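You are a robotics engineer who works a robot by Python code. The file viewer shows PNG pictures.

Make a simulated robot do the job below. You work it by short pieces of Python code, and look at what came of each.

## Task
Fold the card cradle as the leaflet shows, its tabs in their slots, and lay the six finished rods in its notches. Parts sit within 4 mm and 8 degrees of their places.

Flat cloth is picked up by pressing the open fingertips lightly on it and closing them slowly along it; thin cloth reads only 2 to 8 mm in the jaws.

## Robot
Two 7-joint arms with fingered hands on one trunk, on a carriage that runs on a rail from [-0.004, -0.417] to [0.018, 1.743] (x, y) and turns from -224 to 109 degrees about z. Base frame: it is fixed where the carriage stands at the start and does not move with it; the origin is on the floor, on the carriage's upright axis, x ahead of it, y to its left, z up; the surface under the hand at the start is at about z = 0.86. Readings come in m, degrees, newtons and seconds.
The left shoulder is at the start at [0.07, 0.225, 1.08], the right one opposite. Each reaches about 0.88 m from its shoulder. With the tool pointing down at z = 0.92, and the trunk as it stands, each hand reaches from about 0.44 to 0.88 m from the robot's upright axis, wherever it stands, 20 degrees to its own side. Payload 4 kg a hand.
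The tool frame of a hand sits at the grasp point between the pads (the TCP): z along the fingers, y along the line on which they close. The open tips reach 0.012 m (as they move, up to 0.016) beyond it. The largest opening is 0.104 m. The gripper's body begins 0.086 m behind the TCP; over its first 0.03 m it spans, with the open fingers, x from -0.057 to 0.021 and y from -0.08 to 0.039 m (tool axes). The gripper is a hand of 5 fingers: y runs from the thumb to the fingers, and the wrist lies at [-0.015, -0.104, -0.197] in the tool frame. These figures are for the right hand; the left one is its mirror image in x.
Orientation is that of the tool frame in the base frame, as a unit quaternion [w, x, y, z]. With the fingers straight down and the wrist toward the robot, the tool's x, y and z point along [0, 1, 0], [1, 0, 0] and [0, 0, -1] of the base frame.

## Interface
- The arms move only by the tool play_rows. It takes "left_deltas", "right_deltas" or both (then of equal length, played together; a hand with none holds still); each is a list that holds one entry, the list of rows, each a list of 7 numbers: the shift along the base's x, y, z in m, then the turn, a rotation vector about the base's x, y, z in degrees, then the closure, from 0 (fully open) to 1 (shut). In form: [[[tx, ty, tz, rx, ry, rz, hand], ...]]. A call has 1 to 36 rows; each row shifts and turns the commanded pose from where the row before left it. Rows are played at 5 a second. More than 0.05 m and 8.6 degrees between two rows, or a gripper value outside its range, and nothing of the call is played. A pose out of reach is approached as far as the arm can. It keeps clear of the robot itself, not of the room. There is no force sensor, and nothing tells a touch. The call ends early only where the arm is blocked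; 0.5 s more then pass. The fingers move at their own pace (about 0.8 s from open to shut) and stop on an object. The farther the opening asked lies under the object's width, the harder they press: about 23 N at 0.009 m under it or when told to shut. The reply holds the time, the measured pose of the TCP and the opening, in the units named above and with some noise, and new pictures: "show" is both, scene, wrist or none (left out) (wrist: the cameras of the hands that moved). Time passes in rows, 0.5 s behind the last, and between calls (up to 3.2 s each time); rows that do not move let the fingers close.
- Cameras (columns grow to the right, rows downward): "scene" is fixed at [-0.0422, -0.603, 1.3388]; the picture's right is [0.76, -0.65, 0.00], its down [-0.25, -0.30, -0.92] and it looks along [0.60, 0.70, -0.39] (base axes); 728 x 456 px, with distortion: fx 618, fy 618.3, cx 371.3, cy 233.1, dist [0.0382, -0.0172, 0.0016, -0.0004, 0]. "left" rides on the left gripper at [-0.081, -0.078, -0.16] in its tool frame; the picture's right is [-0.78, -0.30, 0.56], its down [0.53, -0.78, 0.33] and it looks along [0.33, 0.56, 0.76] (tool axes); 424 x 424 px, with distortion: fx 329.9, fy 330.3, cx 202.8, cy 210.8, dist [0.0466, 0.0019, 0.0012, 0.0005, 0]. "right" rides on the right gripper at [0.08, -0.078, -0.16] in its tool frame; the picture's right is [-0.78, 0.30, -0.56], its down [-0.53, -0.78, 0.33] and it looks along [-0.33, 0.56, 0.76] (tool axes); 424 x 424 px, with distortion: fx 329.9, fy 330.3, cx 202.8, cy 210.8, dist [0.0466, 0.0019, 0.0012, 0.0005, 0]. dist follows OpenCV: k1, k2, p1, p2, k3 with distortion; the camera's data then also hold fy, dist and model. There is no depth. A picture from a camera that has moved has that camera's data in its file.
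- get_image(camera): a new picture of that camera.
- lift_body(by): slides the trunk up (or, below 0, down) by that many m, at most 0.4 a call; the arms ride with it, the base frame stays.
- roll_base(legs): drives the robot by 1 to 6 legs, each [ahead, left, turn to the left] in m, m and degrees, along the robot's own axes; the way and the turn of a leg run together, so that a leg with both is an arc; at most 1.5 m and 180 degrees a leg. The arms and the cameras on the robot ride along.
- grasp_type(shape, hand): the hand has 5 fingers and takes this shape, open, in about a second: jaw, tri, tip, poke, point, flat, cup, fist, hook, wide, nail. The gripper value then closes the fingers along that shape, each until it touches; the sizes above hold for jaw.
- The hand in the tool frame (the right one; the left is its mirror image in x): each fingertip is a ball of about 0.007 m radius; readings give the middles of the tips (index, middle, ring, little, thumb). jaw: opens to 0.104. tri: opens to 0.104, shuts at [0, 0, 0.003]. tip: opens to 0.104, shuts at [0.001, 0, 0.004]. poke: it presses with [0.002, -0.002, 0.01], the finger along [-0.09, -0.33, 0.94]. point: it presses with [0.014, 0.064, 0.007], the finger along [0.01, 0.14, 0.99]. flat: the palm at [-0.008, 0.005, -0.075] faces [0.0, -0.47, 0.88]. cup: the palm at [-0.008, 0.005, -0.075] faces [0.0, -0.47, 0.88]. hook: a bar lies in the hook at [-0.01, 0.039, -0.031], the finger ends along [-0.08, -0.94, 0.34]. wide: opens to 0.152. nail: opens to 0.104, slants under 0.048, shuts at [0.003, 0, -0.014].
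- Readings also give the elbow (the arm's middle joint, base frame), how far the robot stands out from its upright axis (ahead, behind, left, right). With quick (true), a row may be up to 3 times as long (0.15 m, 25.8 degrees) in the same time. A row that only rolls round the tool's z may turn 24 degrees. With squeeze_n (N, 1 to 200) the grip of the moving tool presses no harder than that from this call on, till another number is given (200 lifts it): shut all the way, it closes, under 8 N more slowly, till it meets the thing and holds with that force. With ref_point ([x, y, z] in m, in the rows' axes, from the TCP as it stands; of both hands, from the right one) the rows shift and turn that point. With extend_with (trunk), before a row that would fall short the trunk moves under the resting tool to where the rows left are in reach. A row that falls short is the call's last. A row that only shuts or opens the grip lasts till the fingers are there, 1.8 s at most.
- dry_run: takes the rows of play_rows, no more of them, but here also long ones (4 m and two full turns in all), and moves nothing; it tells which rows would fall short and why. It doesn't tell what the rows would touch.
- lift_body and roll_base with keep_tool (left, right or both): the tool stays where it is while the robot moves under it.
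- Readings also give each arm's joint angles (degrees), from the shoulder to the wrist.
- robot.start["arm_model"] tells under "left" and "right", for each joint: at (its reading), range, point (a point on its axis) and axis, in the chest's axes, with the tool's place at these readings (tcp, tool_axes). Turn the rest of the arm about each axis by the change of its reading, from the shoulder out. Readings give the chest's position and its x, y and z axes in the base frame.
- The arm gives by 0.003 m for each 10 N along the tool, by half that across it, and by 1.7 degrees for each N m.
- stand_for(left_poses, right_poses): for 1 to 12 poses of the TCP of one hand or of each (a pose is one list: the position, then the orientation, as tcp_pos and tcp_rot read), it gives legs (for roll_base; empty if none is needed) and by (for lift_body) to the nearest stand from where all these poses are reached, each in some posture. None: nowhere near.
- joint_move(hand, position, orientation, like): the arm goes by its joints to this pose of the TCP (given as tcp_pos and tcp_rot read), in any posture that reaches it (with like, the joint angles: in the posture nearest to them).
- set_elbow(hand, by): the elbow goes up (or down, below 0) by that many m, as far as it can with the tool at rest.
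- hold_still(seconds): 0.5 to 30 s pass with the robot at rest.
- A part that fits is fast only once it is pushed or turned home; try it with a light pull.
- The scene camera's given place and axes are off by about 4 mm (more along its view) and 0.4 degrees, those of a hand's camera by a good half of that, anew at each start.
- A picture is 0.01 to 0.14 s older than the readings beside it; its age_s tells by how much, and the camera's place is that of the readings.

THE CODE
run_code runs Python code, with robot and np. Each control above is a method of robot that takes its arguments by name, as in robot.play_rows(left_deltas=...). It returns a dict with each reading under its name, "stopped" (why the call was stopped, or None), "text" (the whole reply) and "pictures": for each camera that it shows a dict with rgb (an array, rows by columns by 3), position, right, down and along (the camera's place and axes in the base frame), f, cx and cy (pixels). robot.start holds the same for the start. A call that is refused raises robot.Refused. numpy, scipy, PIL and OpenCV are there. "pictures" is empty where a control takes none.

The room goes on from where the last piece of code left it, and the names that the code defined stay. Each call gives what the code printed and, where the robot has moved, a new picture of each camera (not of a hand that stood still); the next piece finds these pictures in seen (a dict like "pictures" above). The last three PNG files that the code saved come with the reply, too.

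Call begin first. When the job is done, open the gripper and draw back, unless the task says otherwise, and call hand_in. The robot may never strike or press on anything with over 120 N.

Request:
begin()

```text
The code runs in /workdir/runs/start0.
time_s: 0.0
left_tcp_pos: [0.63, 0.0826, 1.0775]
left_tcp_rot: [-0.001, 0.707, 0.707, 0.0]
left_gripper_width: 0.1037
left_shape: jaw
left_fingertips: [[-0.0061, 0.0579, 0.0028], [0.0107, 0.0587, 0.004], [0.0283, 0.0603, -0.0001], [0.043, 0.0572, -0.0183], [0.0007, -0.0585, 0.0023]]
left_joint angles: [79.0, 9.4, -34.7, 85.6, 32.1, -115.2, 37.3]
left_elbow: [0.4038, 0.268, 1.0348]
right_tcp_pos: [0.52, -0.3455, 1.1028]
right_tcp_rot: [0.0, 0.707, 0.707, 0.0]
right_gripper_width: 0.1034
right_shape: jaw
right_fingertips: [[0.006, 0.058, 0.0032], [-0.0115, 0.0581, 0.0044], [-0.0286, 0.0582, 0.0002], [-0.0427, 0.0569, -0.019], [-0.0003, -0.0588, 0.0014]]
right_joint angles: [75.2, 54.0, -25.7, 105.5, 66.2, -113.2, 30.2]
right_elbow: [0.2748, -0.494, 1.0437]
trunk travel left (down, up): [-0.575, 0.365]
robot x, y, heading: [-0.0006, 0.0036, -0.2]
stands out: [0.706, 0.228, 1.964, 0.638]
chest position: [0.0, -0.0003, 1.0804]
chest axes: [[1.0, 0.0, 0.0], [0.0, 1.0, 0.0], [0.0, 0.0, 1.0]]
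at 0 s; pictures: scene, right, left
```

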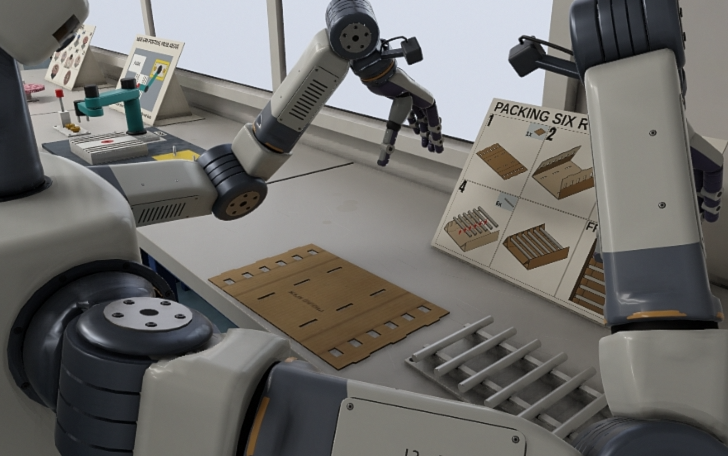

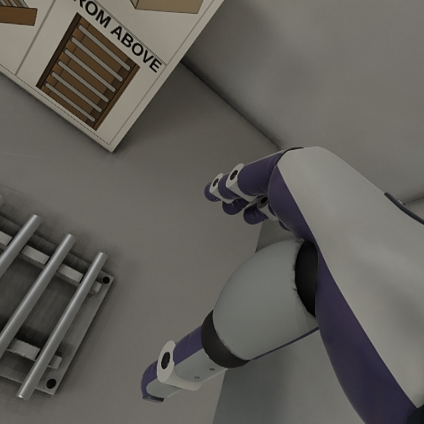

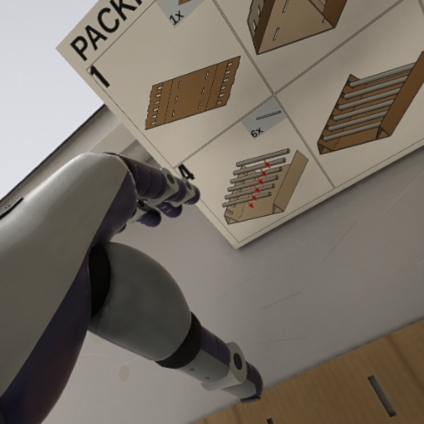

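```python
from PIL import Image
print({k:v for k,v in robot.start.items() if k not in('pictures','text')})
for k,p in robot.start['pictures'].items():
    print(k,{a:b for a,b in p.items() if a!='rgb'})
def save(img,name,s=2,box=None):
    im=Image.fromarray(img)
    if box: im=im.crop(box)
    im=im.resize((int(im.width*s),int(im.height*s)),Image.LANCZOS); im.save(name)
save(robot.start['pictures']['scene']['rgb'],'a.png',4,(190,220,470,390))
save(robot.start['pictures']['scene']['rgb'],'b.png',4,(410,80,640,340))
save(robot.start['pictures']['left']['rgb'],'c.png',2.5)
```

```text
{'stopped': None, 'time_s': 0.0, 'left_tcp_pos': [0.63, 0.0826, 1.0775], 'left_tcp_rot': [-0.001, 0.707, 0.707, 0.0], 'left_gripper_width': 0.1037, 'left_shape': 'jaw', 'left_fingertips': [[-0.0061, 0.0579, 0.0028], [0.0107, 0.0587, 0.004], [0.0283, 0.0603, -0.0001], [0.043, 0.0572, -0.0183], [0.0007, -0.0585, 0.0023]], 'left_joint angles': [79.0, 9.4, -34.7, 85.6, 32.1, -115.2, 37.3], 'left_elbow': [0.4038, 0.268, 1.0348], 'right_tcp_pos': [0.52, -0.3455, 1.1028], 'right_tcp_rot': [0.0, 0.707, 0.707, 0.0], 'right_gripper_width': 0.1034, 'right_shape': 'jaw', 'right_fingertips': [[0.006, 0.058, 0.0032], [-0.0115, 0.0581, 0.0044], [-0.0286, 0.0582, 0.0002], [-0.0427, 0.0569, -0.019], [-0.0003, -0.0588, 0.0014]], 'right_joint angles': [75.2, 54.0, -25.7, 105.5, 66.2, -113.2, 30.2], 'right_elbow': [0.2748, -0.494, 1.0437], 'trunk travel left (down, up)': [-0.575, 0.365], 'robot x, y, heading': [-0.0006, 0.0036, -0.2], 'stands out': [0.706, 0.228, 1.964, 0.638], 'chest position': [0.0, -0.0003, 1.0804], 'chest axes': [[1.0, 0.0, 0.0], [0.0, 1.0, 0.0], [0.0, 0.0, 1.0]], 'arm_model': {'left': {'at': [79.03, 9.38, -34.74, 85.65, 32.11, -115.17, 37.32], 'range': [[-66.0, 170.0], [-23.0, 147.0], [-147.0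, 147.0], [2.0, 144.0], [-164.0, 164.0], [-115.0, 115.0], [-172.0, 172.0]], 'point': [[0.07, 0.155, 0.0], [0.07, 0.225, 0.0], [0.1688, 0.2416, -0.0191], [0.4043, 0.2691, -0.048], [0.456, 0.2171, 0.0261], [0.5257, 0.0978, 0.1942], [0.5587, 0.0978, 0.1503]], 'axis': [[0.0, -1.0, 0.0], [0.1902, 0.0, 0.9817], [-0.9686, -0.1629, 0.1877], [0.023, -0.8107, -0.585], [-0.3202, 0.5483, -0.7725], [-0.4839, -0.7957, -0.3642], [-0.6009, -0.0004, 0.7993]], 'slides': [False, False, False, False, False, False, False], 'tcp': [0.6299, 0.0828, -0.0031], 'tool_axes': [[-0.0009, 1.0, -0.0001], [1.0, 0.0009, -0.0011], [-0.0011, -0.0001, -1.0]]}, 'right': {'at': [75.15, 53.99, -25.7, 105.51, 66.22, -113.21, 30.17], 'range': [[-66.0, 170.0], [-23.0, 147.0], [-147.0, 147.0], [2.0, 144.0], [-164.0, 164.0], [-115.0, 115.0], [-172.0, 172.0]], 'point': [[0.07, -0.155, 0.0], [0.07, -0.225, 0.0], [0.1279, -0.3075, -0.0154], [0.2746, -0.4949, -0.0356], [0.3293, -0.4619, 0.0469], [0.4157, -0.3614, 0.2194], [0.4488, -0.3614, 0.1755]], 'axis': [[0.0, -1.0, 0.0], [-0.2563, 0.0, -0.9666], [0.5683, -0.8089, -0.1507], [-0.5934, -0.5298, 0.6059], [0.3973, 0.4619, 0.793], [0.4013, -0.8645, 0.3025], [0.6019, -0.0001, -0.7986]], 'slides': [False, False, False, False, False, False, False], 'tcp': [0.5202, -0.3464, 0.0222], 'tool_axes': [[0.0, 1.0, -0.0001], [1.0, 0.0, 0.0001], [0.0001, -0.0001, -1.0]]}}}
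scene {'position': array([-0.0422, -0.603 ,  1.3388]), 'right': array([ 0.7612, -0.6485,  0.    ]), 'down': array([-0.2543, -0.2985, -0.9199]), 'along': array([ 0.5966,  0.7003, -0.3921]), 'f': 618.0, 'cx': 371.3, 'cy': 233.1, 'fy': 618.3, 'dist': array([ 0.0382, -0.0172,  0.0016, -0.0004,  0.    ]), 'model': 'radial', 'age_s': 0.03}
right {'position': array([ 0.4416, -0.2649,  1.262 ]), 'right': array([ 0.296 , -0.7756,  0.5574]), 'down': array([-0.777 , -0.535 , -0.3317]), 'along': array([ 0.5555, -0.335 , -0.761 ]), 'f': 329.9, 'cx': 202.8, 'cy': 210.8, 'fy': 330.3, 'dist': array([0.0466, 0.0019, 0.0012, 0.0005, 0.    ]), 'model': 'radial', 'age_s': 0.027}
left {'position': array([0.5525, 0.0016, 1.2362]), 'right': array([-0.2948, -0.7769, -0.5565]), 'down': array([-0.778 ,  0.5333, -0.3323]), 'along': array([ 0.5549,  0.335 , -0.7615]), 'f': 329.9, 'cx': 202.8, 'cy': 210.8, 'fy': 330.3, 'dist': array([0.0466, 0.0019, 0.0012, 0.0005, 0.    ]), 'model': 'radial', 'age_s': 0.027}
at 0 s; pictures: a.png, b.png, c.png
```

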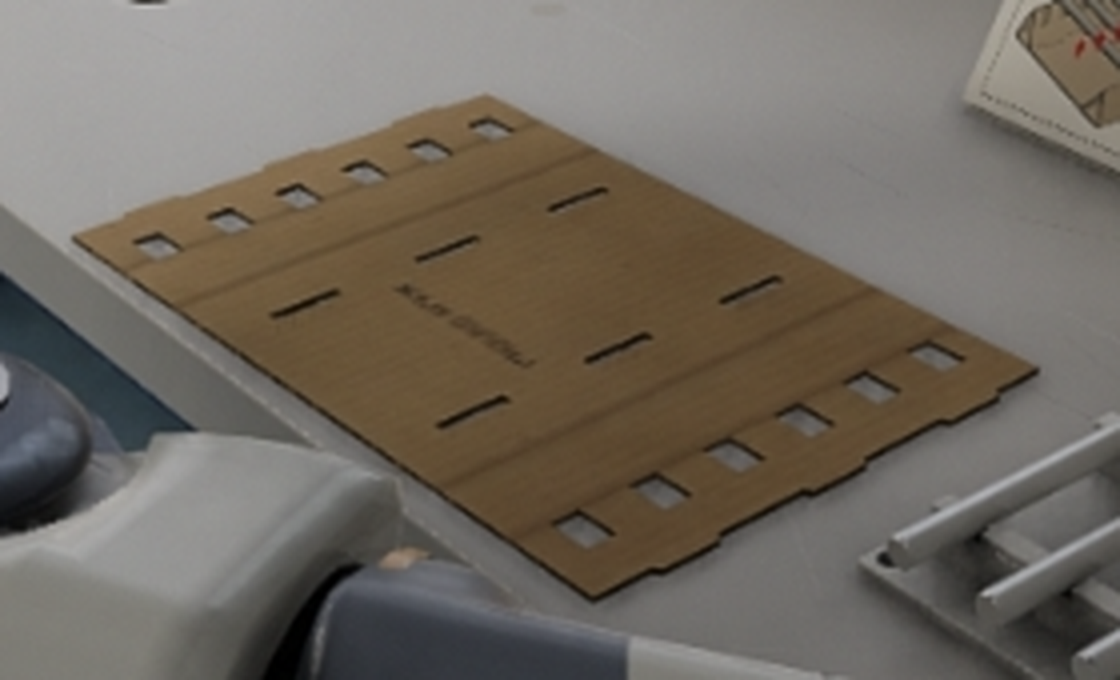

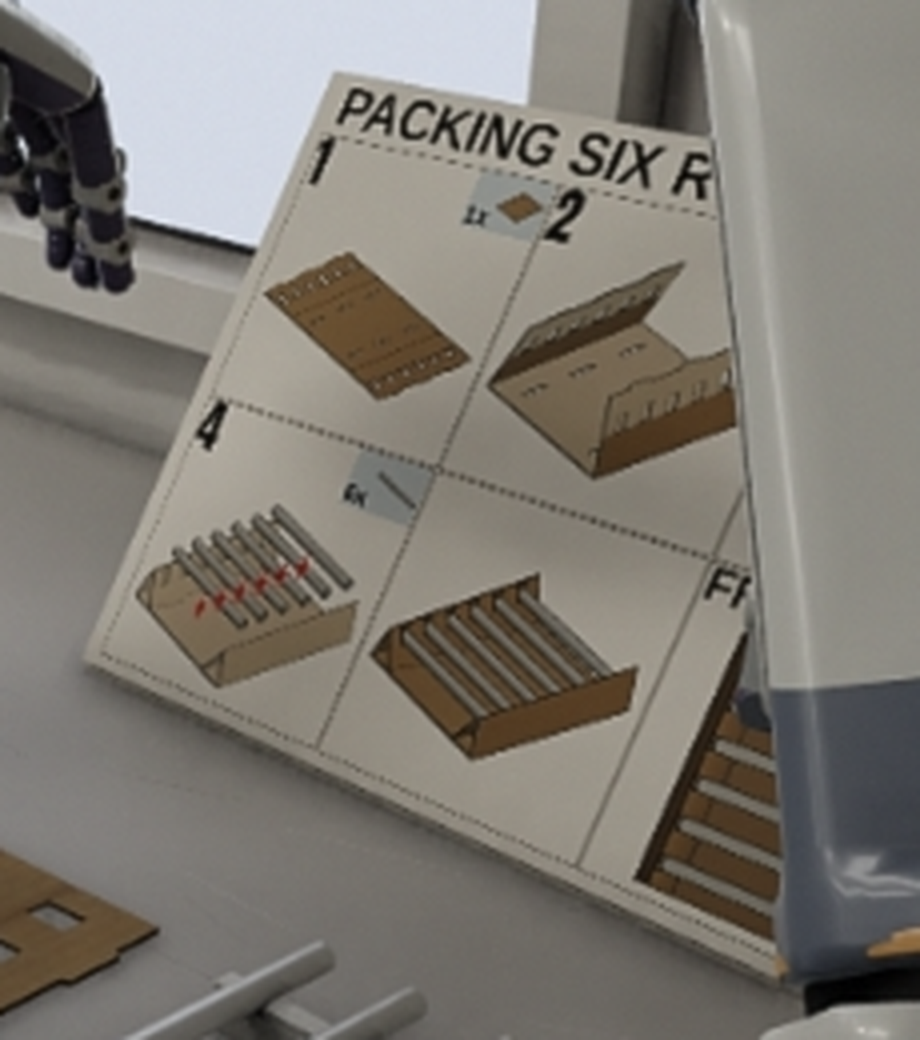

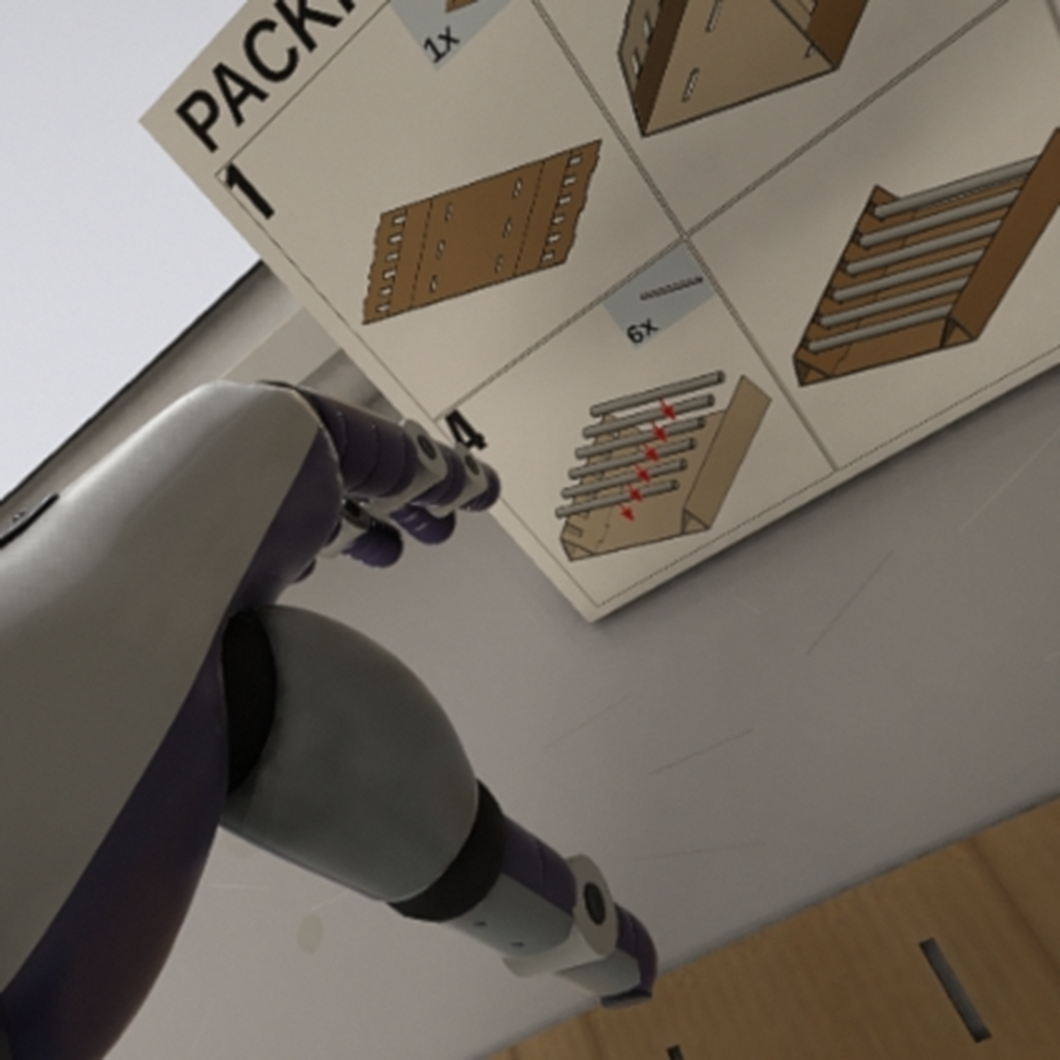

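```python
import cv2, time
from scipy.spatial.transform import Rotation as Ro
np.set_printoptions(precision=4,suppress=True,linewidth=160)
def Kd(p): return np.array([[p['f'],0,p['cx']],[0,p.get('fy',p['f']),p['cy']],[0,0,1]]), np.array(p['dist'],float)
def Rc(p): return np.array([p['right'],p['down'],p['along']],float).T
def ray(p,u,v):
    K,d=Kd(p); x=cv2.undistortPoints(np.array([[[u,v]]],float),K,d)[0,0]
    r=Rc(p)@np.array([x[0],x[1],1.]); return r/np.linalg.norm(r)
def onz(p,u,v,z):
    r=ray(p,u,v); o=np.array(p['position']); return o+r*(z-o[2])/r[2]
def proj(p,P):
    P=np.atleast_2d(np.array(P,float)); K,d=Kd(p)
    Q=(P-np.array(p['position']))@Rc(p)
    return cv2.projectPoints(Q,np.zeros(3),np.zeros(3),K,d)[0][:,0]
def tri(obs):
    A=np.zeros((3,3));b=np.zeros(3)
    for p,u,v in obs:
        r=ray(p,u,v);M=np.eye(3)-np.outer(r,r);A+=M;b+=M@np.array(p['position'])
    X=np.linalg.solve(A,b)
    return X,[np.round(proj(p,X)[0]-[u,v],1) for p,u,v in obs]
S0=robot.start['pictures']['scene']
def a2s(u,v): return (190+u/4-0.375,220+v/4-0.375)
for n,(u,v) in dict(NL=(70,238),FL=(487,94),FR=(1040,370),NR=(595,600),c1n=(178,305),c1f=(602,150),c2n=(447,487),c2f=(878,290),c0n=(127,273),c3n=(515,542),s1=(305,303),s2=(447,248),s3=(578,198),s4=(473,412),s5=(618,348),s6=(750,290),rack=(860,563)).items():
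    print(n,onz(S0,*a2s(u,v),0.862))
for n,(u,v) in dict(leafL=(431,245),leafR=(605,325),rod1a=(413,359),rod1b=(490,319),rod6a=(560,434)).items():
    print(n,onz(S0,u,v,0.86 if 'leaf' in n else 0.89))
R0=robot.start['pictures']['right']
for uv in [(115,152),(103,255),(22,395),(70,237),(36,218),(113,277),(53,393)]:
    print(uv,onz(R0,*uv,0.86),onz(R0,*uv,0.89))
```

```text
NL [0.3476 0.2775 0.862 ]
FL [0.5655 0.2854 0.862 ]
FR [ 0.576 -0.06   0.862]
NR [ 0.3589 -0.0665  0.862 ]
c1n [0.3533 0.1966 0.862 ]
c1f [0.5689 0.201  0.862 ]
c2n [0.36   0.0192 0.862 ]
c2f [0.5728 0.0252 0.862 ]
c0n [0.3508 0.234  0.862 ]
c3n [ 0.3584 -0.0232  0.862 ]
s1 [0.3922 0.1653 0.862 ]
s2 [0.4618 0.1676 0.862 ]
s3 [0.5313 0.1694 0.862 ]
s4 [0.3954 0.0541 0.862 ]
s5 [0.4647 0.0564 0.862 ]
s6 [0.5336 0.0585 0.862 ]
rack [ 0.4382 -0.1072  0.862 ]
leafL [0.7351 0.1354 0.86  ]
leafR [ 0.7246 -0.2288  0.86  ]
rod1a [ 0.42   -0.1409  0.89  ]
rod1b [ 0.5688 -0.1411  0.89  ]
rod6a [ 0.4437 -0.3373  0.89  ]
(115, 152) [ 0.7324 -0.2812  0.86  ] [ 0.7107 -0.28    0.89  ]
(103, 255) [ 0.5916 -0.3362  0.86  ] [ 0.5804 -0.3309  0.89  ]
(22, 395) [ 0.4341 -0.3335  0.86  ] [ 0.4346 -0.3284  0.89  ]
(70, 237) [ 0.5914 -0.2916  0.86  ] [ 0.5802 -0.2896  0.89  ]
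(36, 218) [ 0.5917 -0.249   0.86  ] [ 0.5805 -0.2502  0.89  ]
(113, 277) [ 0.5734 -0.3601  0.86  ] [ 0.5635 -0.353   0.89  ]
(53, 393) [ 0.4436 -0.3593  0.86  ] [ 0.4435 -0.3523  0.89  ]
at 0 s; pictures: none, as the robot has not moved
```

```python
ST={'r':robot.start}
def q2R(q): return Ro.from_quat([q[1],q[2],q[3],q[0]])
def R2q(R):
    q=R.as_quat(); return [float(q[3]),float(q[0]),float(q[1]),float(q[2])]
def pose(h): r=ST['r']; return np.array(r[h+'_tcp_pos']),q2R(r[h+'_tcp_rot'])
CMD={h:[*pose(h),0.0] for h in('left','right')}
def sync(h): CMD[h][0],CMD[h][1]=pose(h)
RD=Ro.from_matrix(np.array([[0,1,0],[1,0,0],[0,0,-1.]]).T)
def rot(ax,d): return Ro.from_euler(ax,d,degrees=True)
def mkrows(start,wps,step=0.03,ang=7):
    p,R,g=start; rows=[]
    for w in wps:
        p2=p if w[0] is None else np.array(w[0],float); R2=R if w[1] is None else w[1]; g2=g if (len(w)<3 or w[2] is None) else w[2]
        rv=(R2*R.inv()).as_rotvec(degrees=True)
        n=w[3] if len(w)>3 else max(1,int(np.ceil(max(np.linalg.norm(p2-p)/step,np.linalg.norm(rv)/ang))))
        for i in range(n): rows.append([*((p2-p)/n),*(rv/n),g+(g2-g)*(i+1)/n])
        p,R,g=p2,R2,g2
    return [[float(x) for x in r] for r in rows]
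def rep(r=None):
    r=r or ST['r']
    for h in('left','right'):
        p,R=pose(h)
        print(h,p,'err mm',np.round((p-CMD[h][0])*1000,1),'deg',np.round((R*CMD[h][1].inv()).as_rotvec(degrees=True),1),'w',r[h+'_gripper_width'],'J',r[h+'_joint angles'])
    print('t',r['time_s'],'stopped',r['stopped'])
def play(L=None,R=None,**kw):
    n=max(len(L or []),len(R or []))
    d={}
    for h,x in(('left',L),('right',R)):
        if x: d[h]=x+[[0,0,0,0,0,0,x[-1][6]]]*(n-len(x))
    for i in range(0,n,36):
        a={h+'_deltas':[x[i:i+36]] for h,x in d.items()}
        r=robot.play_rows(**a,**kw); ST['r']=r
        for h,x in d.items():
            for row in x[i:i+36]:
                CMD[h][0]=CMD[h][0]+np.array(row[:3]); CMD[h][1]=Ro.from_rotvec(row[3:6],degrees=True)*CMD[h][1]; CMD[h][2]=row[6]
        if r['stopped']:
            print('STOPPED',r['stopped']); print(r['text'][-600:])
            for h in d: sync(h)
            return r
    return r
def go(L=None,R=None,step=0.03,ang=7,**kw):
    return play(mkrows(CMD['left'],L,step,ang) if L else None, mkrows(CMD['right'],R,step,ang) if R else None,**kw)
def dry(L=None,R=None,step=0.05,ang=8.5):
    a={}
    for h,x in(('left',L),('right',R)):
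        if x: a[h+'_deltas']=[mkrows(CMD[h],x,10,360)]
    r=robot.dry_run(**a); print(r['text'])
CAMP={'left':np.array([-0.081,-0.078,-0.16]),'right':np.array([0.08,-0.078,-0.16])}
CAMA={'left':np.array([0.335,0.556,0.761]),'right':np.array([-0.335,0.556,0.761])}
def pic(c):
    r=robot.get_image(camera=c); return r['pictures'][c]
R1=rot('y',-12)*rot('z',-31)*RD
p1=np.array([0.52,-0.07,1.22])-R1.apply(CAMP['left'])
print(p1,R1.apply(CAMA['left']))
dry(L=[(p1,R1)])
```

```text
[ 0.6595 -0.0407  1.0861] [ 0.7932  0.0008 -0.6094]
every row is in reach
left fingertips at the last pose, as now bent (base frame): [[0.706, -0.075, 1.092], [0.715, -0.061, 1.093], [0.724, -0.047, 1.099], [0.725, -0.033, 1.119], [0.61, -0.01, 1.073]]
at 0 s; pictures: scene
```

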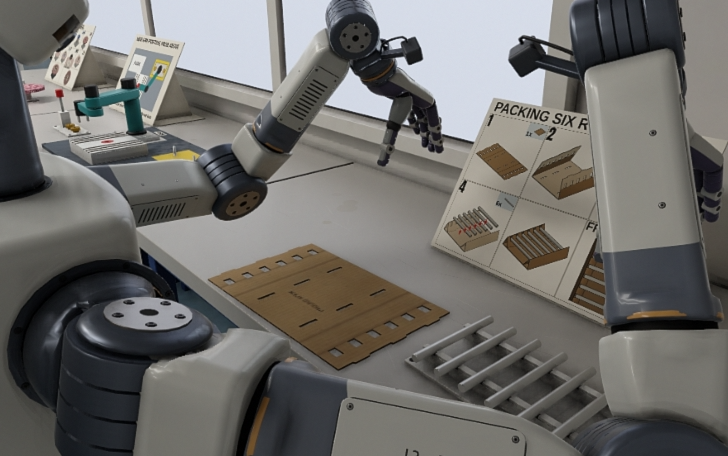

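```python
R1=rot('z',-25)*RD
p1=np.array([0.55,-0.06,1.22])-R1.apply(CAMP['left'])
print(p1)
go(L=[(p1,R1)]); rep()
P=pic('left'); save(P['rgb'],'a.png',2.5)
```

```text
[ 0.6549 -0.0196  1.06  ]
left [ 0.6558 -0.0191  1.0583] err mm [ 0.9  0.5 -1.7] deg [ 0.1 -0.1 -0. ] w 0.1038 J [87.8, 7.6, -52.1, 71.5, 54.6, -92.1, 26.7]
right [ 0.5204 -0.3456  1.1028] err mm [ 0.4 -0.1  0. ] deg [0. 0. 0.] w 0.1034 J [74.9, 53.8, -25.4, 105.5, 66.0, -113.4, 30.1]
t 1.4 stopped None
at 1 s; pictures: scene, left, a.png
```

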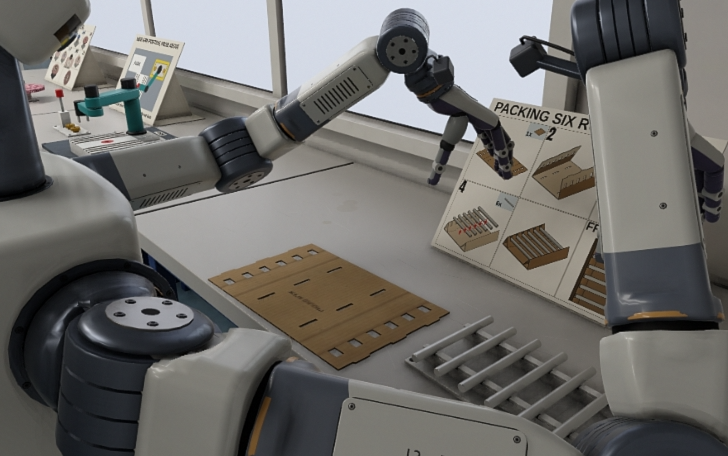

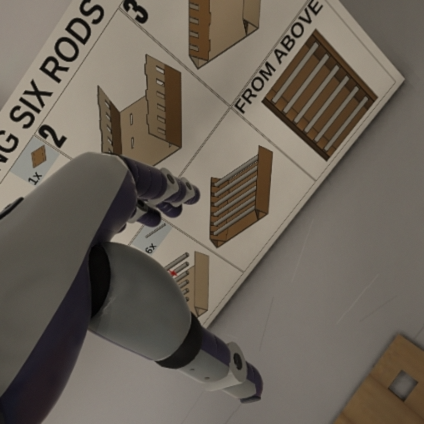

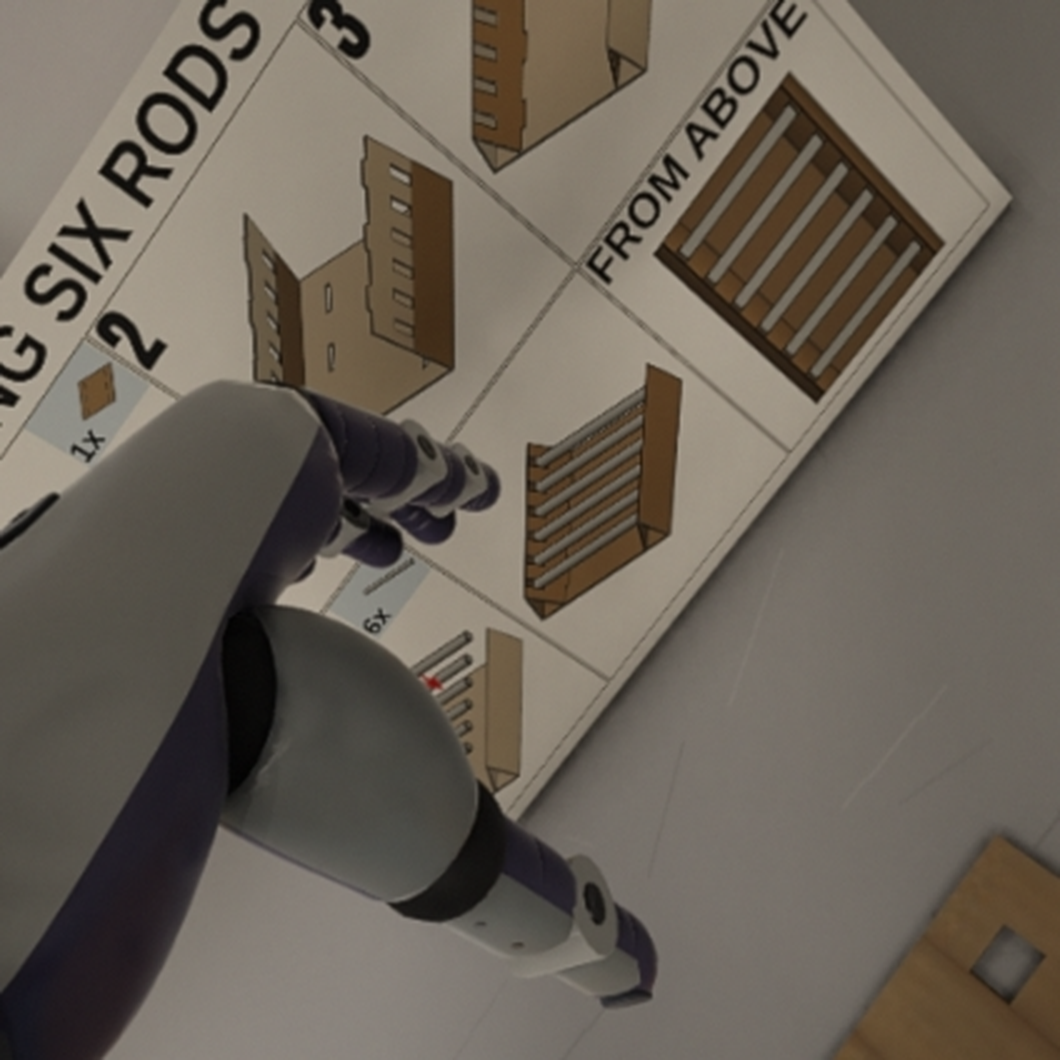

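```python
LP1=P
R1=rot('z',-32)*rot('y',-18)*RD
p1=np.array([0.55,-0.09,1.22])-R1.apply(CAMP['left'])
print(p1)
go(L=[(p1,R1)]); rep()
P=pic('left'); LP2=P
im=Image.fromarray(P['rgb']).resize((1272,1272),Image.LANCZOS).rotate(-48,Image.BICUBIC); im.save('a.png')
```

```text
[ 0.6978 -0.0868  1.0919]
left [ 0.6977 -0.089   1.0919] err mm [-0.1 -2.2 -0. ] deg [-0.   0.   0.3] w 0.1038 J [86.7, 2.9, -51.0, 68.4, 47.7, -73.3, 22.5]
right [ 0.52   -0.3454  1.1029] err mm [0.  0.1 0.1] deg [0. 0. 0.] w 0.1034 J [74.9, 53.9, -25.4, 105.6, 66.0, -113.3, 30.1]
t 2.5 stopped None
at 3 s; pictures: scene, left, a.png
```

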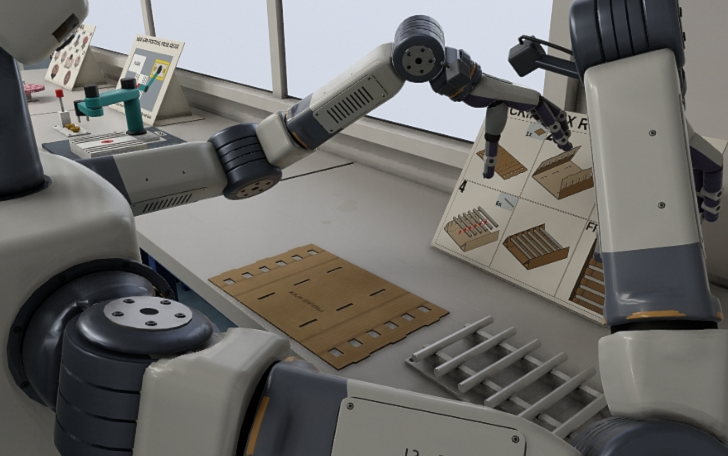

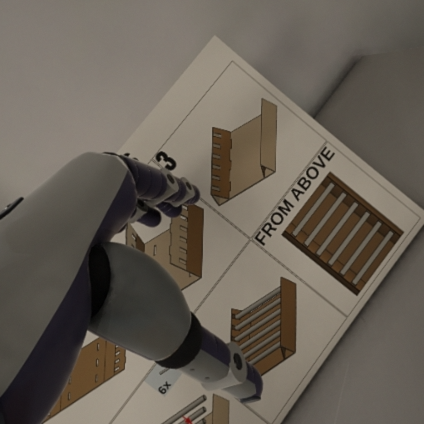

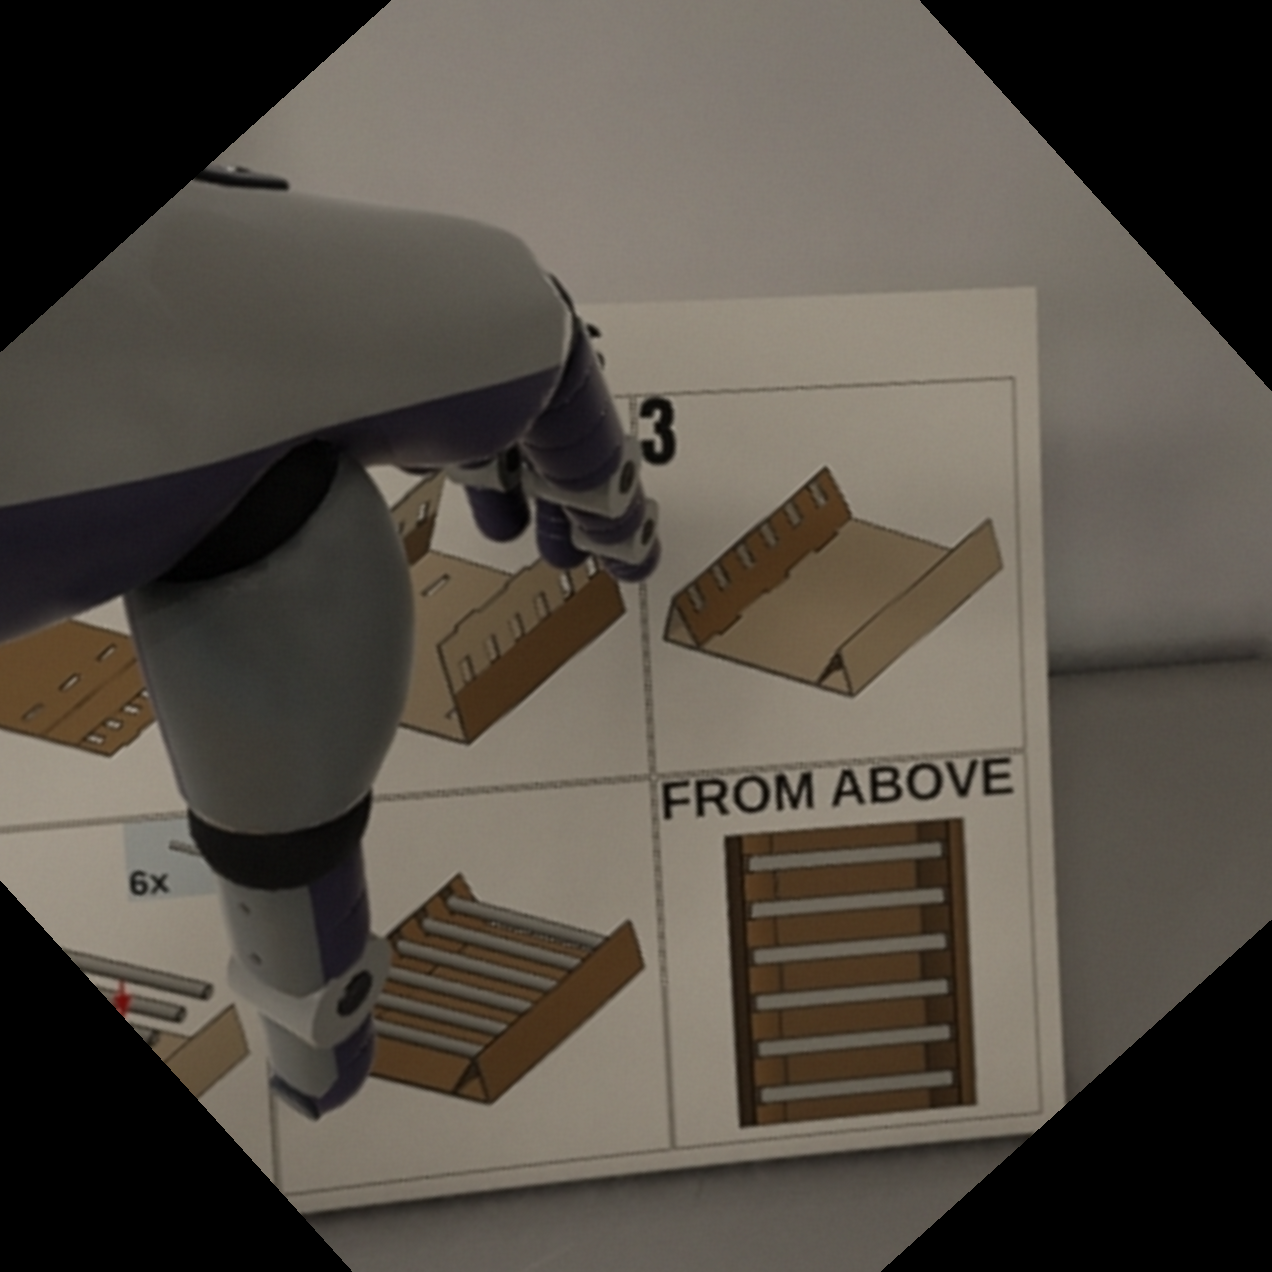

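```python
from scipy.optimize import least_squares
AM=robot.start['arm_model']
def fk(h,q,full=False):
    m=AM[h]; R=np.eye(3); t=np.zeros(3); pts=[]
    for i in range(7):
        a=np.array(m['axis'][i]);a=a/np.linalg.norm(a);p=np.array(m['point'][i])
        pts.append(R@p+t)
        Ri=cv2.Rodrigues(a*np.radians(q[i]-m['at'][i]))[0]
        t=R@(p-Ri@p)+t; R=R@Ri
    P=R@np.array(m['tcp'])+t; T=R@np.array(m['tool_axes']).T
    return (P,T,pts) if full else (P,T)
def chest():
    r=ST['r']; return np.array(r['chest position']),np.array(r['chest axes']).T
def ik(h,p,R,q0=None,ch=None,marg=3):
    c,A=ch or chest(); p=A.T@(np.array(p)-c); T=A.T@R.as_matrix()
    rg=np.array(AM[h]['range']); q0=np.array(q0 if q0 is not None else ST['r'][h+'_joint angles'],float)
    q0=np.clip(q0,rg[:,0]+marg+.1,rg[:,1]-marg-.1)
    def f(q):
        P,M=fk(h,q); return np.r_[(P-p)*1000,np.degrees(cv2.Rodrigues(M@T.T)[0].ravel())*3,(q-q0)*0.003]
    s=least_squares(f,q0,bounds=(rg[:,0]+marg,rg[:,1]-marg),max_nfev=60)
    return s.x,np.linalg.norm(s.fun[:6])
c,A=chest(); P_,T_=fk('left',ST['r']['left_joint angles']); print(A@P_+c,pose('left')[0])
R1=rot('y',10)*RD
p1=np.array([0.42,0.04,1.15])-R1.apply(CAMP['left']);print(p1,ik('left',p1,R1))
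dry(L=[(p1,R1)])
R1=RD
p1=np.array([0.42,0.04,1.13])-R1.apply(CAMP['left']);print(p1,ik('left',p1,R1))
dry(L=[(p1,R1)])
```

```text
[ 0.6967 -0.0885  1.0923] [ 0.6977 -0.089   1.0919]
[0.469  0.121  0.9789] (array([ 96.9784,  42.3685, -76.7518, 121.1006,  77.1168, -97.0582,  76.2234]), np.float64(0.00010249314911501132))
every row is in reach
left fingertips at the last pose, as now bent (base frame): [[0.526, 0.115, 0.965], [0.526, 0.132, 0.964], [0.528, 0.15, 0.968], [0.528, 0.165, 0.987], [0.41, 0.121, 0.986]]
[0.498 0.121 0.97 ] (array([ 94.2913,  43.1748, -77.9091, 123.7841,  64.4443, -93.7431,  77.2173]), np.float64(0.00010045544133253828))
every row is in reach
left fingertips at the last pose, as now bent (base frame): [[0.556, 0.115, 0.966], [0.557, 0.132, 0.965], [0.558, 0.15, 0.969], [0.555, 0.165, 0.988], [0.439, 0.121, 0.967]]
at 3 s; pictures: scene
```

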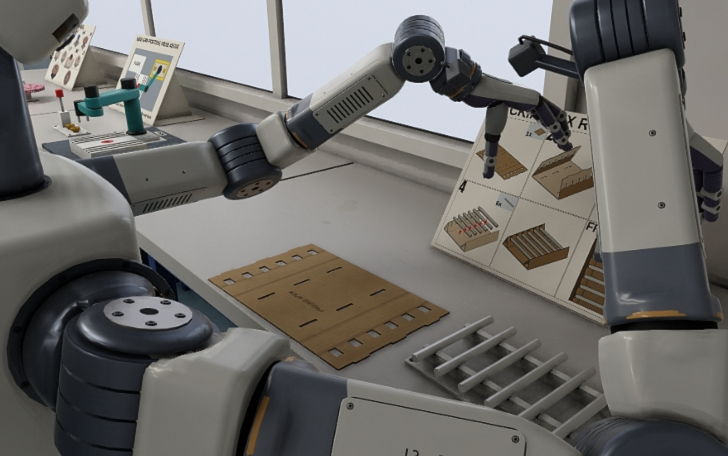

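```python
R1=rot('y',12)*rot('x',-10)*RD
p1=np.array([0.40,0.0,1.10])-R1.apply(CAMP['left']);print(p1,ik('left',p1,R1))
go(L=[([0.58,0.03,1.08],RD),(p1,R1)]); rep()
C1=pic('left'); save(C1['rgb'],'a.png',2.5)
```

```text
[0.4406 0.052  0.9159] (array([ 82.9995,  36.4362, -73.6573, 126.0705,  67.538 , -93.5634,  89.6756]), np.float64(8.569106878134527e-05))
left [0.4387 0.0508 0.9142] err mm [-1.9 -1.2 -1.7] deg [ 0.  -0.1  0. ] w 0.1038 J [81.4, 35.9, -71.5, 126.3, 67.1, -95.4, 89.3]
right [ 0.5199 -0.3455  1.103 ] err mm [-0.1  0.   0.2] deg [0. 0. 0.] w 0.1034 J [76.0, 54.1, -26.3, 105.1, 66.5, -113.3, 30.2]
t 5.9 stopped None
at 6 s; pictures: scene, left, a.png
```

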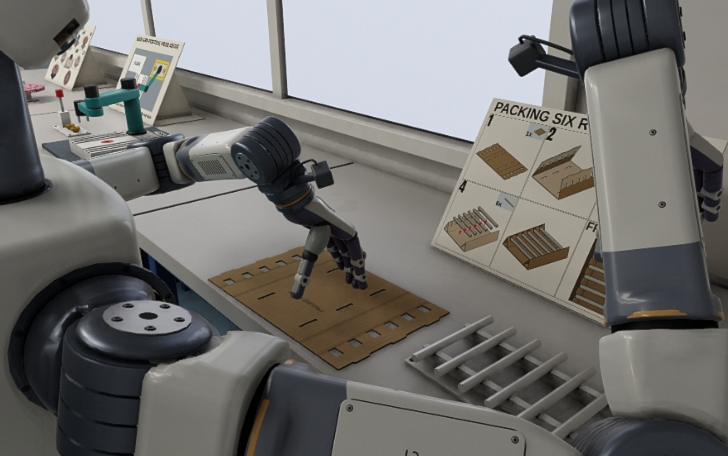

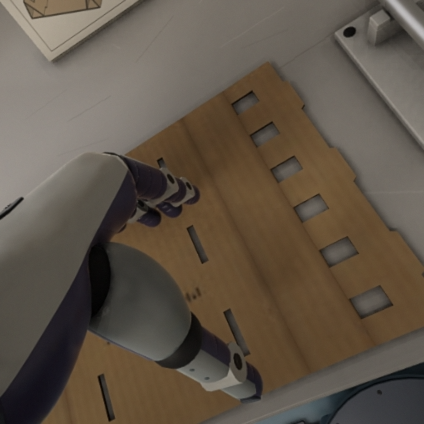

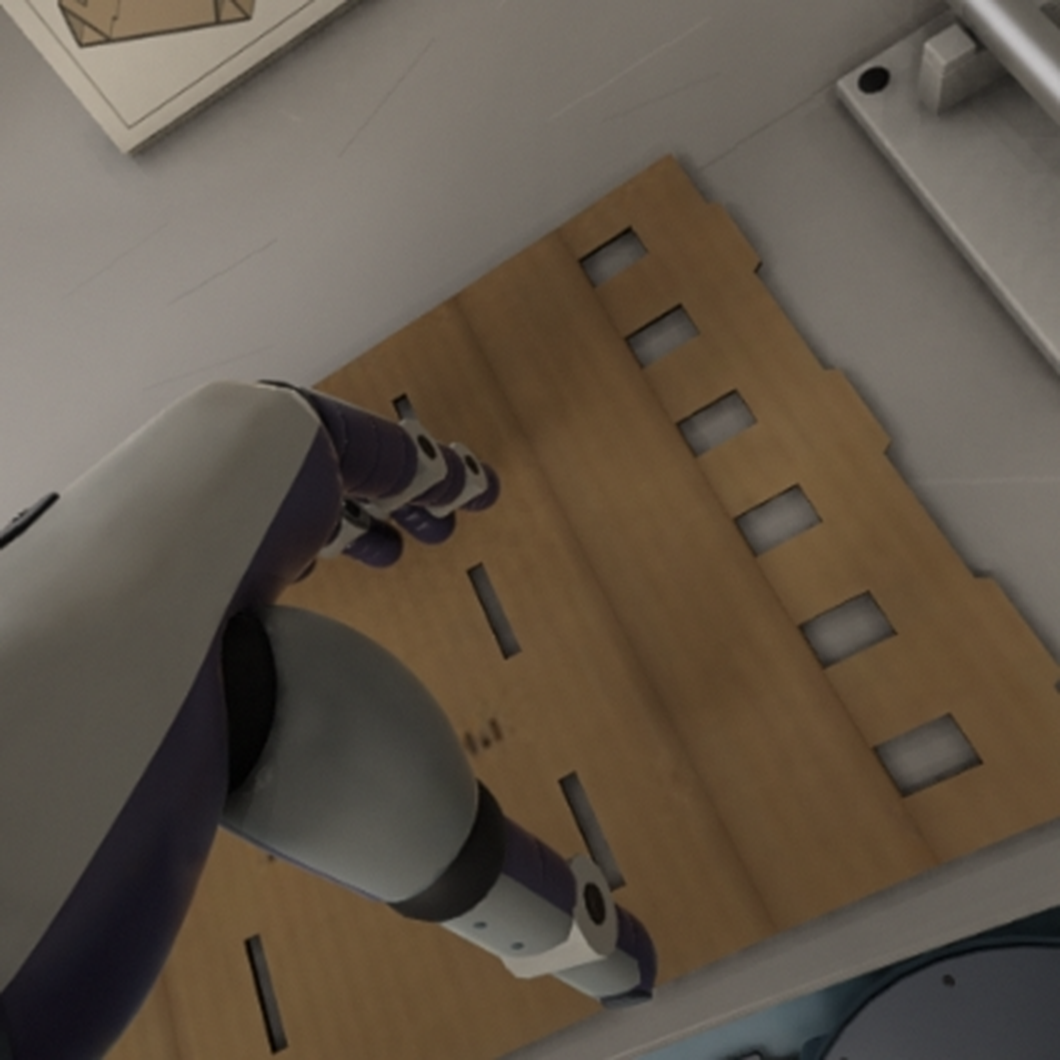

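```python
def ortho(p,z,xr,yr,res=0.0003,name=None,grid=0.01,gain=1.4):
    xs=np.arange(xr[1],xr[0],-res); ys=np.arange(yr[1],yr[0],-res)
    X,Y=np.meshgrid(xs,ys,indexing='ij'); Pn=np.stack([X,Y,np.full_like(X,z)],-1).reshape(-1,3)
    Q=(Pn-np.array(p['position']))@Rc(p); x=Q[:,0]/Q[:,2];y=Q[:,1]/Q[:,2]; k1,k2,p1,p2,k3=p['dist']; r2=x*x+y*y
    f=1+k1*r2+k2*r2**2; xd=x*f+2*p1*x*y+p2*(r2+2*x*x); yd=y*f+p1*(r2+2*y*y)+2*p2*x*y
    u=(xd*p['f']+p['cx']).reshape(X.shape).astype('f4'); v=(yd*p['fy']+p['cy']).reshape(X.shape).astype('f4')
    u[(Q[:,2]<0).reshape(X.shape)|(r2>1.5).reshape(X.shape)]=-9
    im=np.clip(cv2.remap(p['rgb'],u,v,cv2.INTER_CUBIC)*gain,0,255).astype('u1')
    raw=im.copy()
    if grid:
        ov=im.copy()
        for gx in np.arange(np.ceil(xr[0]/grid)*grid,xr[1],grid):
            r=int(round((xr[1]-gx)/res)); big=round(gx/grid)%5==0
            cv2.line(ov,(0,r),(im.shape[1],r),(255,255,0) if big else (0,255,255),1)
        for gy in np.arange(np.ceil(yr[0]/grid)*grid,yr[1],grid):
            c=int(round((yr[1]-gy)/res)); big=round(gy/grid)%5==0
            cv2.line(ov,(c,0),(c,im.shape[0]),(255,255,0) if big else (0,255,255),1)
        im=cv2.addWeighted(ov,0.25,im,0.75,0)
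        for gx in np.arange(np.ceil(xr[0]/grid)*grid,xr[1],grid):
            if round(gx/grid)%2==0: cv2.putText(im,'%d'%round(gx*1000),(2,int((xr[1]-gx)/res)+4),0,0.4,(255,255,255),1)
        for gy in np.arange(np.ceil(yr[0]/grid)*grid,yr[1],grid):
            if round(gy/grid)%2==0: cv2.putText(im,'%d'%round(gy*1000),(int((yr[1]-gy)/res)-12,12),0,0.4,(255,255,255),1)
    if name: Image.fromarray(im).save(name)
    return raw
ortho(C1,0.862,(0.32,0.60),(-0.11,0.19),name='a.png')
p1=np.array([0.40,0.21,1.10])-R1.apply(CAMP['left'])
go(L=[(p1,R1)]); rep()
C2=pic('left'); ortho(C2,0.862,(0.32,0.60),(0.02,0.32),name='b.png')
```

```text
left [0.4384 0.2641 0.915 ] err mm [-2.2  2.1 -0.9] deg [ 0.   0.  -0.2] w 0.1038 J [75.3, 75.7, -64.5, 128.7, 79.3, -79.1, 56.8]
right [ 0.52   -0.3455  1.1028] err mm [0. 0. 0.] deg [0. 0. 0.] w 0.1034 J [75.8, 54.0, -26.1, 105.2, 66.4, -113.3, 30.2]
t 7.9 stopped None
at 8 s; pictures: scene, left, a.png, b.png
```

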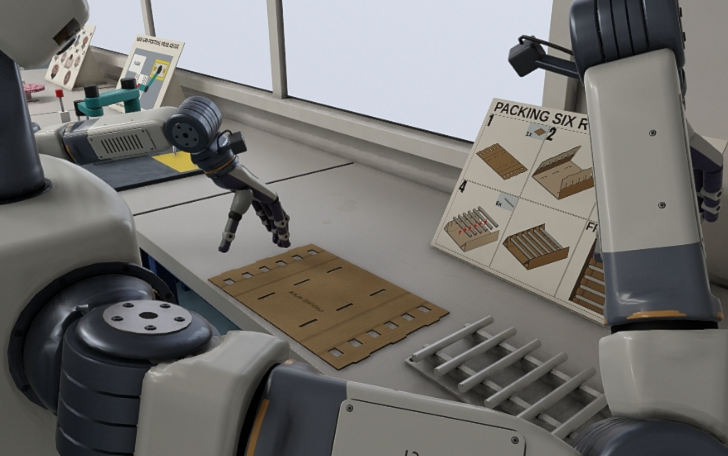

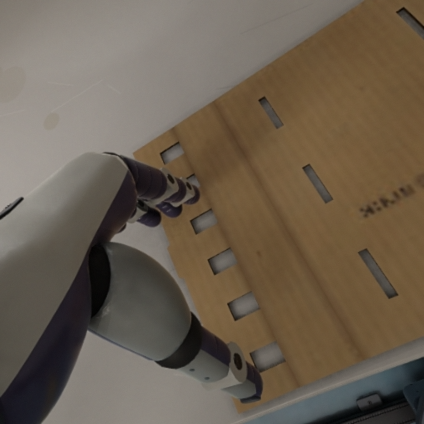

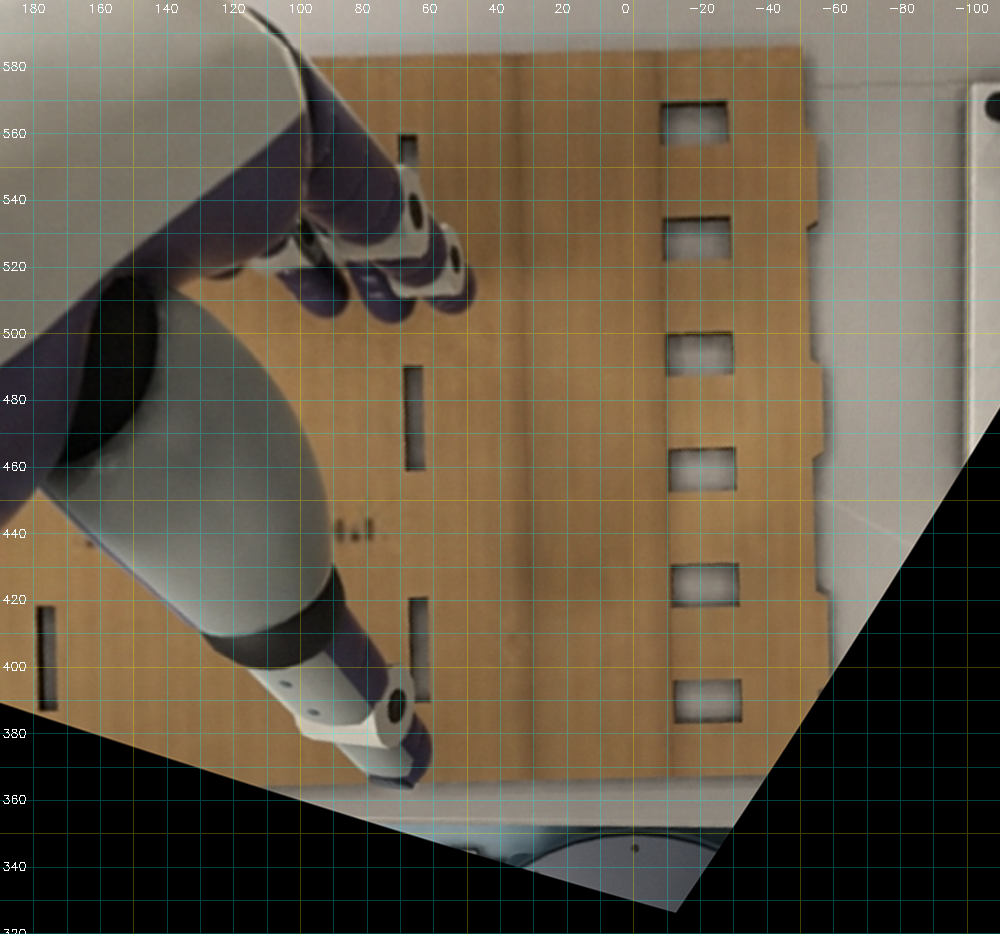

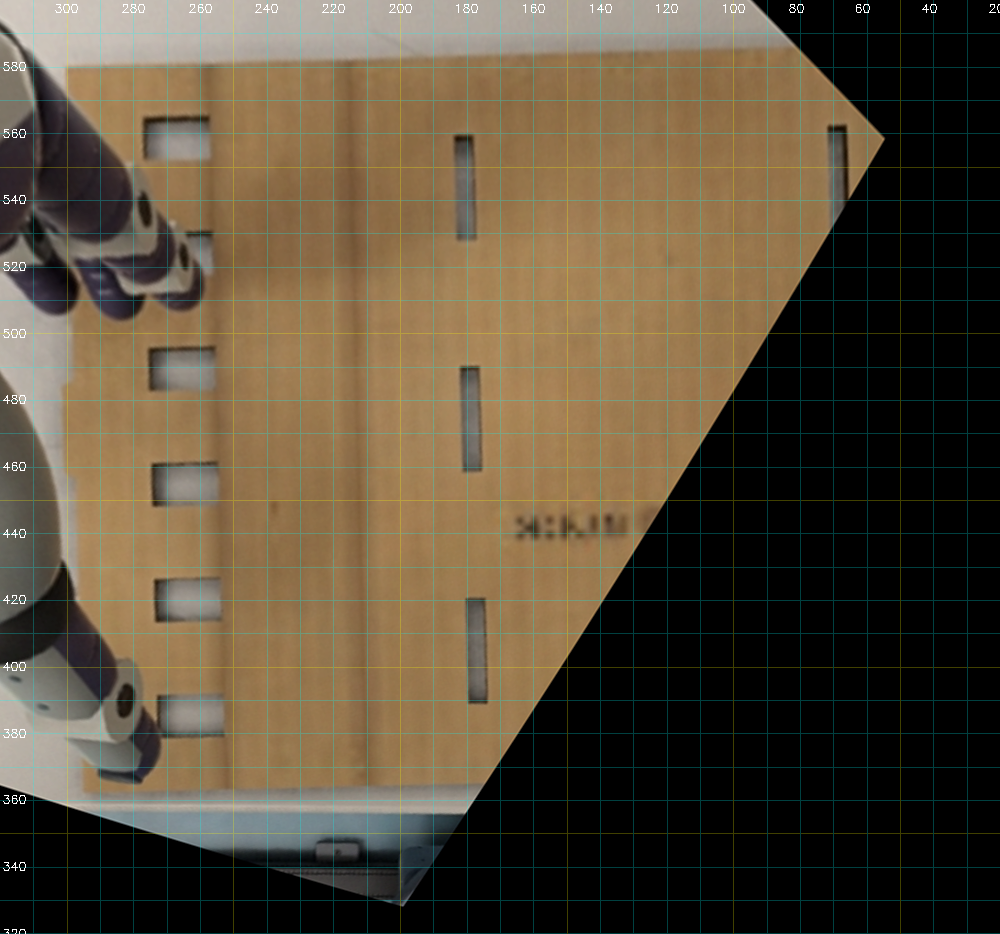

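```python
go(L=[([0.50,0.10,1.0],RD)])
def shape(h,s):
    r=robot.grasp_type(shape=s,hand=h); ST['r']=r; CMD[h][2]=0.0; return r
def grip(h,g,n=1,**kw):
    return play(**{('L' if h=='left' else 'R'):[[0,0,0,0,0,0,float(g)]]*n},**kw)
ims=[]
for s,gs in [('nail',[0,0.55,0.8,1.0]),('tip',[0,1.0]),('poke',[0]),('point',[0])]:
    shape('left',s)
    for g in gs:
        r=grip('left',g,2)
        print(s,g,r['left_gripper_width'],r['left_fingertips'])
        a=pic('left')['rgb']; b=pic('scene'); u,v=proj(b,pose('left')[0])[0].astype(int)
        b=cv2.resize(b['rgb'][v-75:v+31,u-60:u+46],(424,424),interpolation=cv2.INTER_CUBIC)
        ims.append(np.vstack([a,b]))
Image.fromarray(np.hstack(ims[:4])).save('a.png');Image.fromarray(np.hstack(ims[4:])).save('b.png')
```

```text
nail 0 0.1043 [[0.0006, 0.0581, 0.0021], [0.0086, -0.0041, -0.0471], [0.0249, -0.0075, -0.0557], [0.037, -0.0081, -0.062], [0.0, -0.0599, 0.0021]]
nail 0.55 0.0472 [[-0.0012, 0.031, -0.0142], [0.0094, -0.0038, -0.0475], [0.0249, -0.0075, -0.0557], [0.0362, -0.0082, -0.0615], [-0.0009, -0.0312, -0.0144]]
nail 0.8 0.0211 [[-0.0018, 0.0178, -0.0138], [0.009, -0.004, -0.0469], [0.0249, -0.0075, -0.0557], [0.0366, -0.0085, -0.0606], [-0.0028, -0.0173, -0.0151]]
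nail 1.0 0.0001 [[-0.0051, 0.0027, -0.0133], [0.0093, -0.004, -0.0494], [0.0254, -0.0066, -0.0586], [0.0361, -0.0077, -0.0642], [-0.0024, -0.0068, -0.0152]]
tip 0 0.0955 [[-0.0002, 0.0557, 0.0029], [0.0091, -0.0039, -0.0471], [0.0241, -0.0071, -0.056], [0.0367, -0.008, -0.0615], [0.0, -0.0597, 0.0025]]
tip 1.0 0.0001 [[-0.0027, 0.0022, 0.0044], [0.0092, -0.0036, -0.05], [0.0257, -0.0068, -0.0576], [0.0363, -0.008, -0.0638], [0.0013, -0.0059, 0.0029]]
poke 0 0.0001 [[-0.0033, 0.0001, 0.0028], [0.0098, -0.0041, -0.0472], [0.0256, -0.0075, -0.0549], [0.0369, -0.009, -0.0621], [-0.0058, -0.0031, -0.0411]]
point 0 0.0001 [[-0.013, 0.0588, 0.0039], [0.0098, -0.007, -0.0569], [0.0245, -0.0085, -0.0614], [0.0369, -0.0086, -0.067], [-0.018, 0.0307, -0.0268]]
at 29 s; pictures: scene, left, a.png, b.png
```

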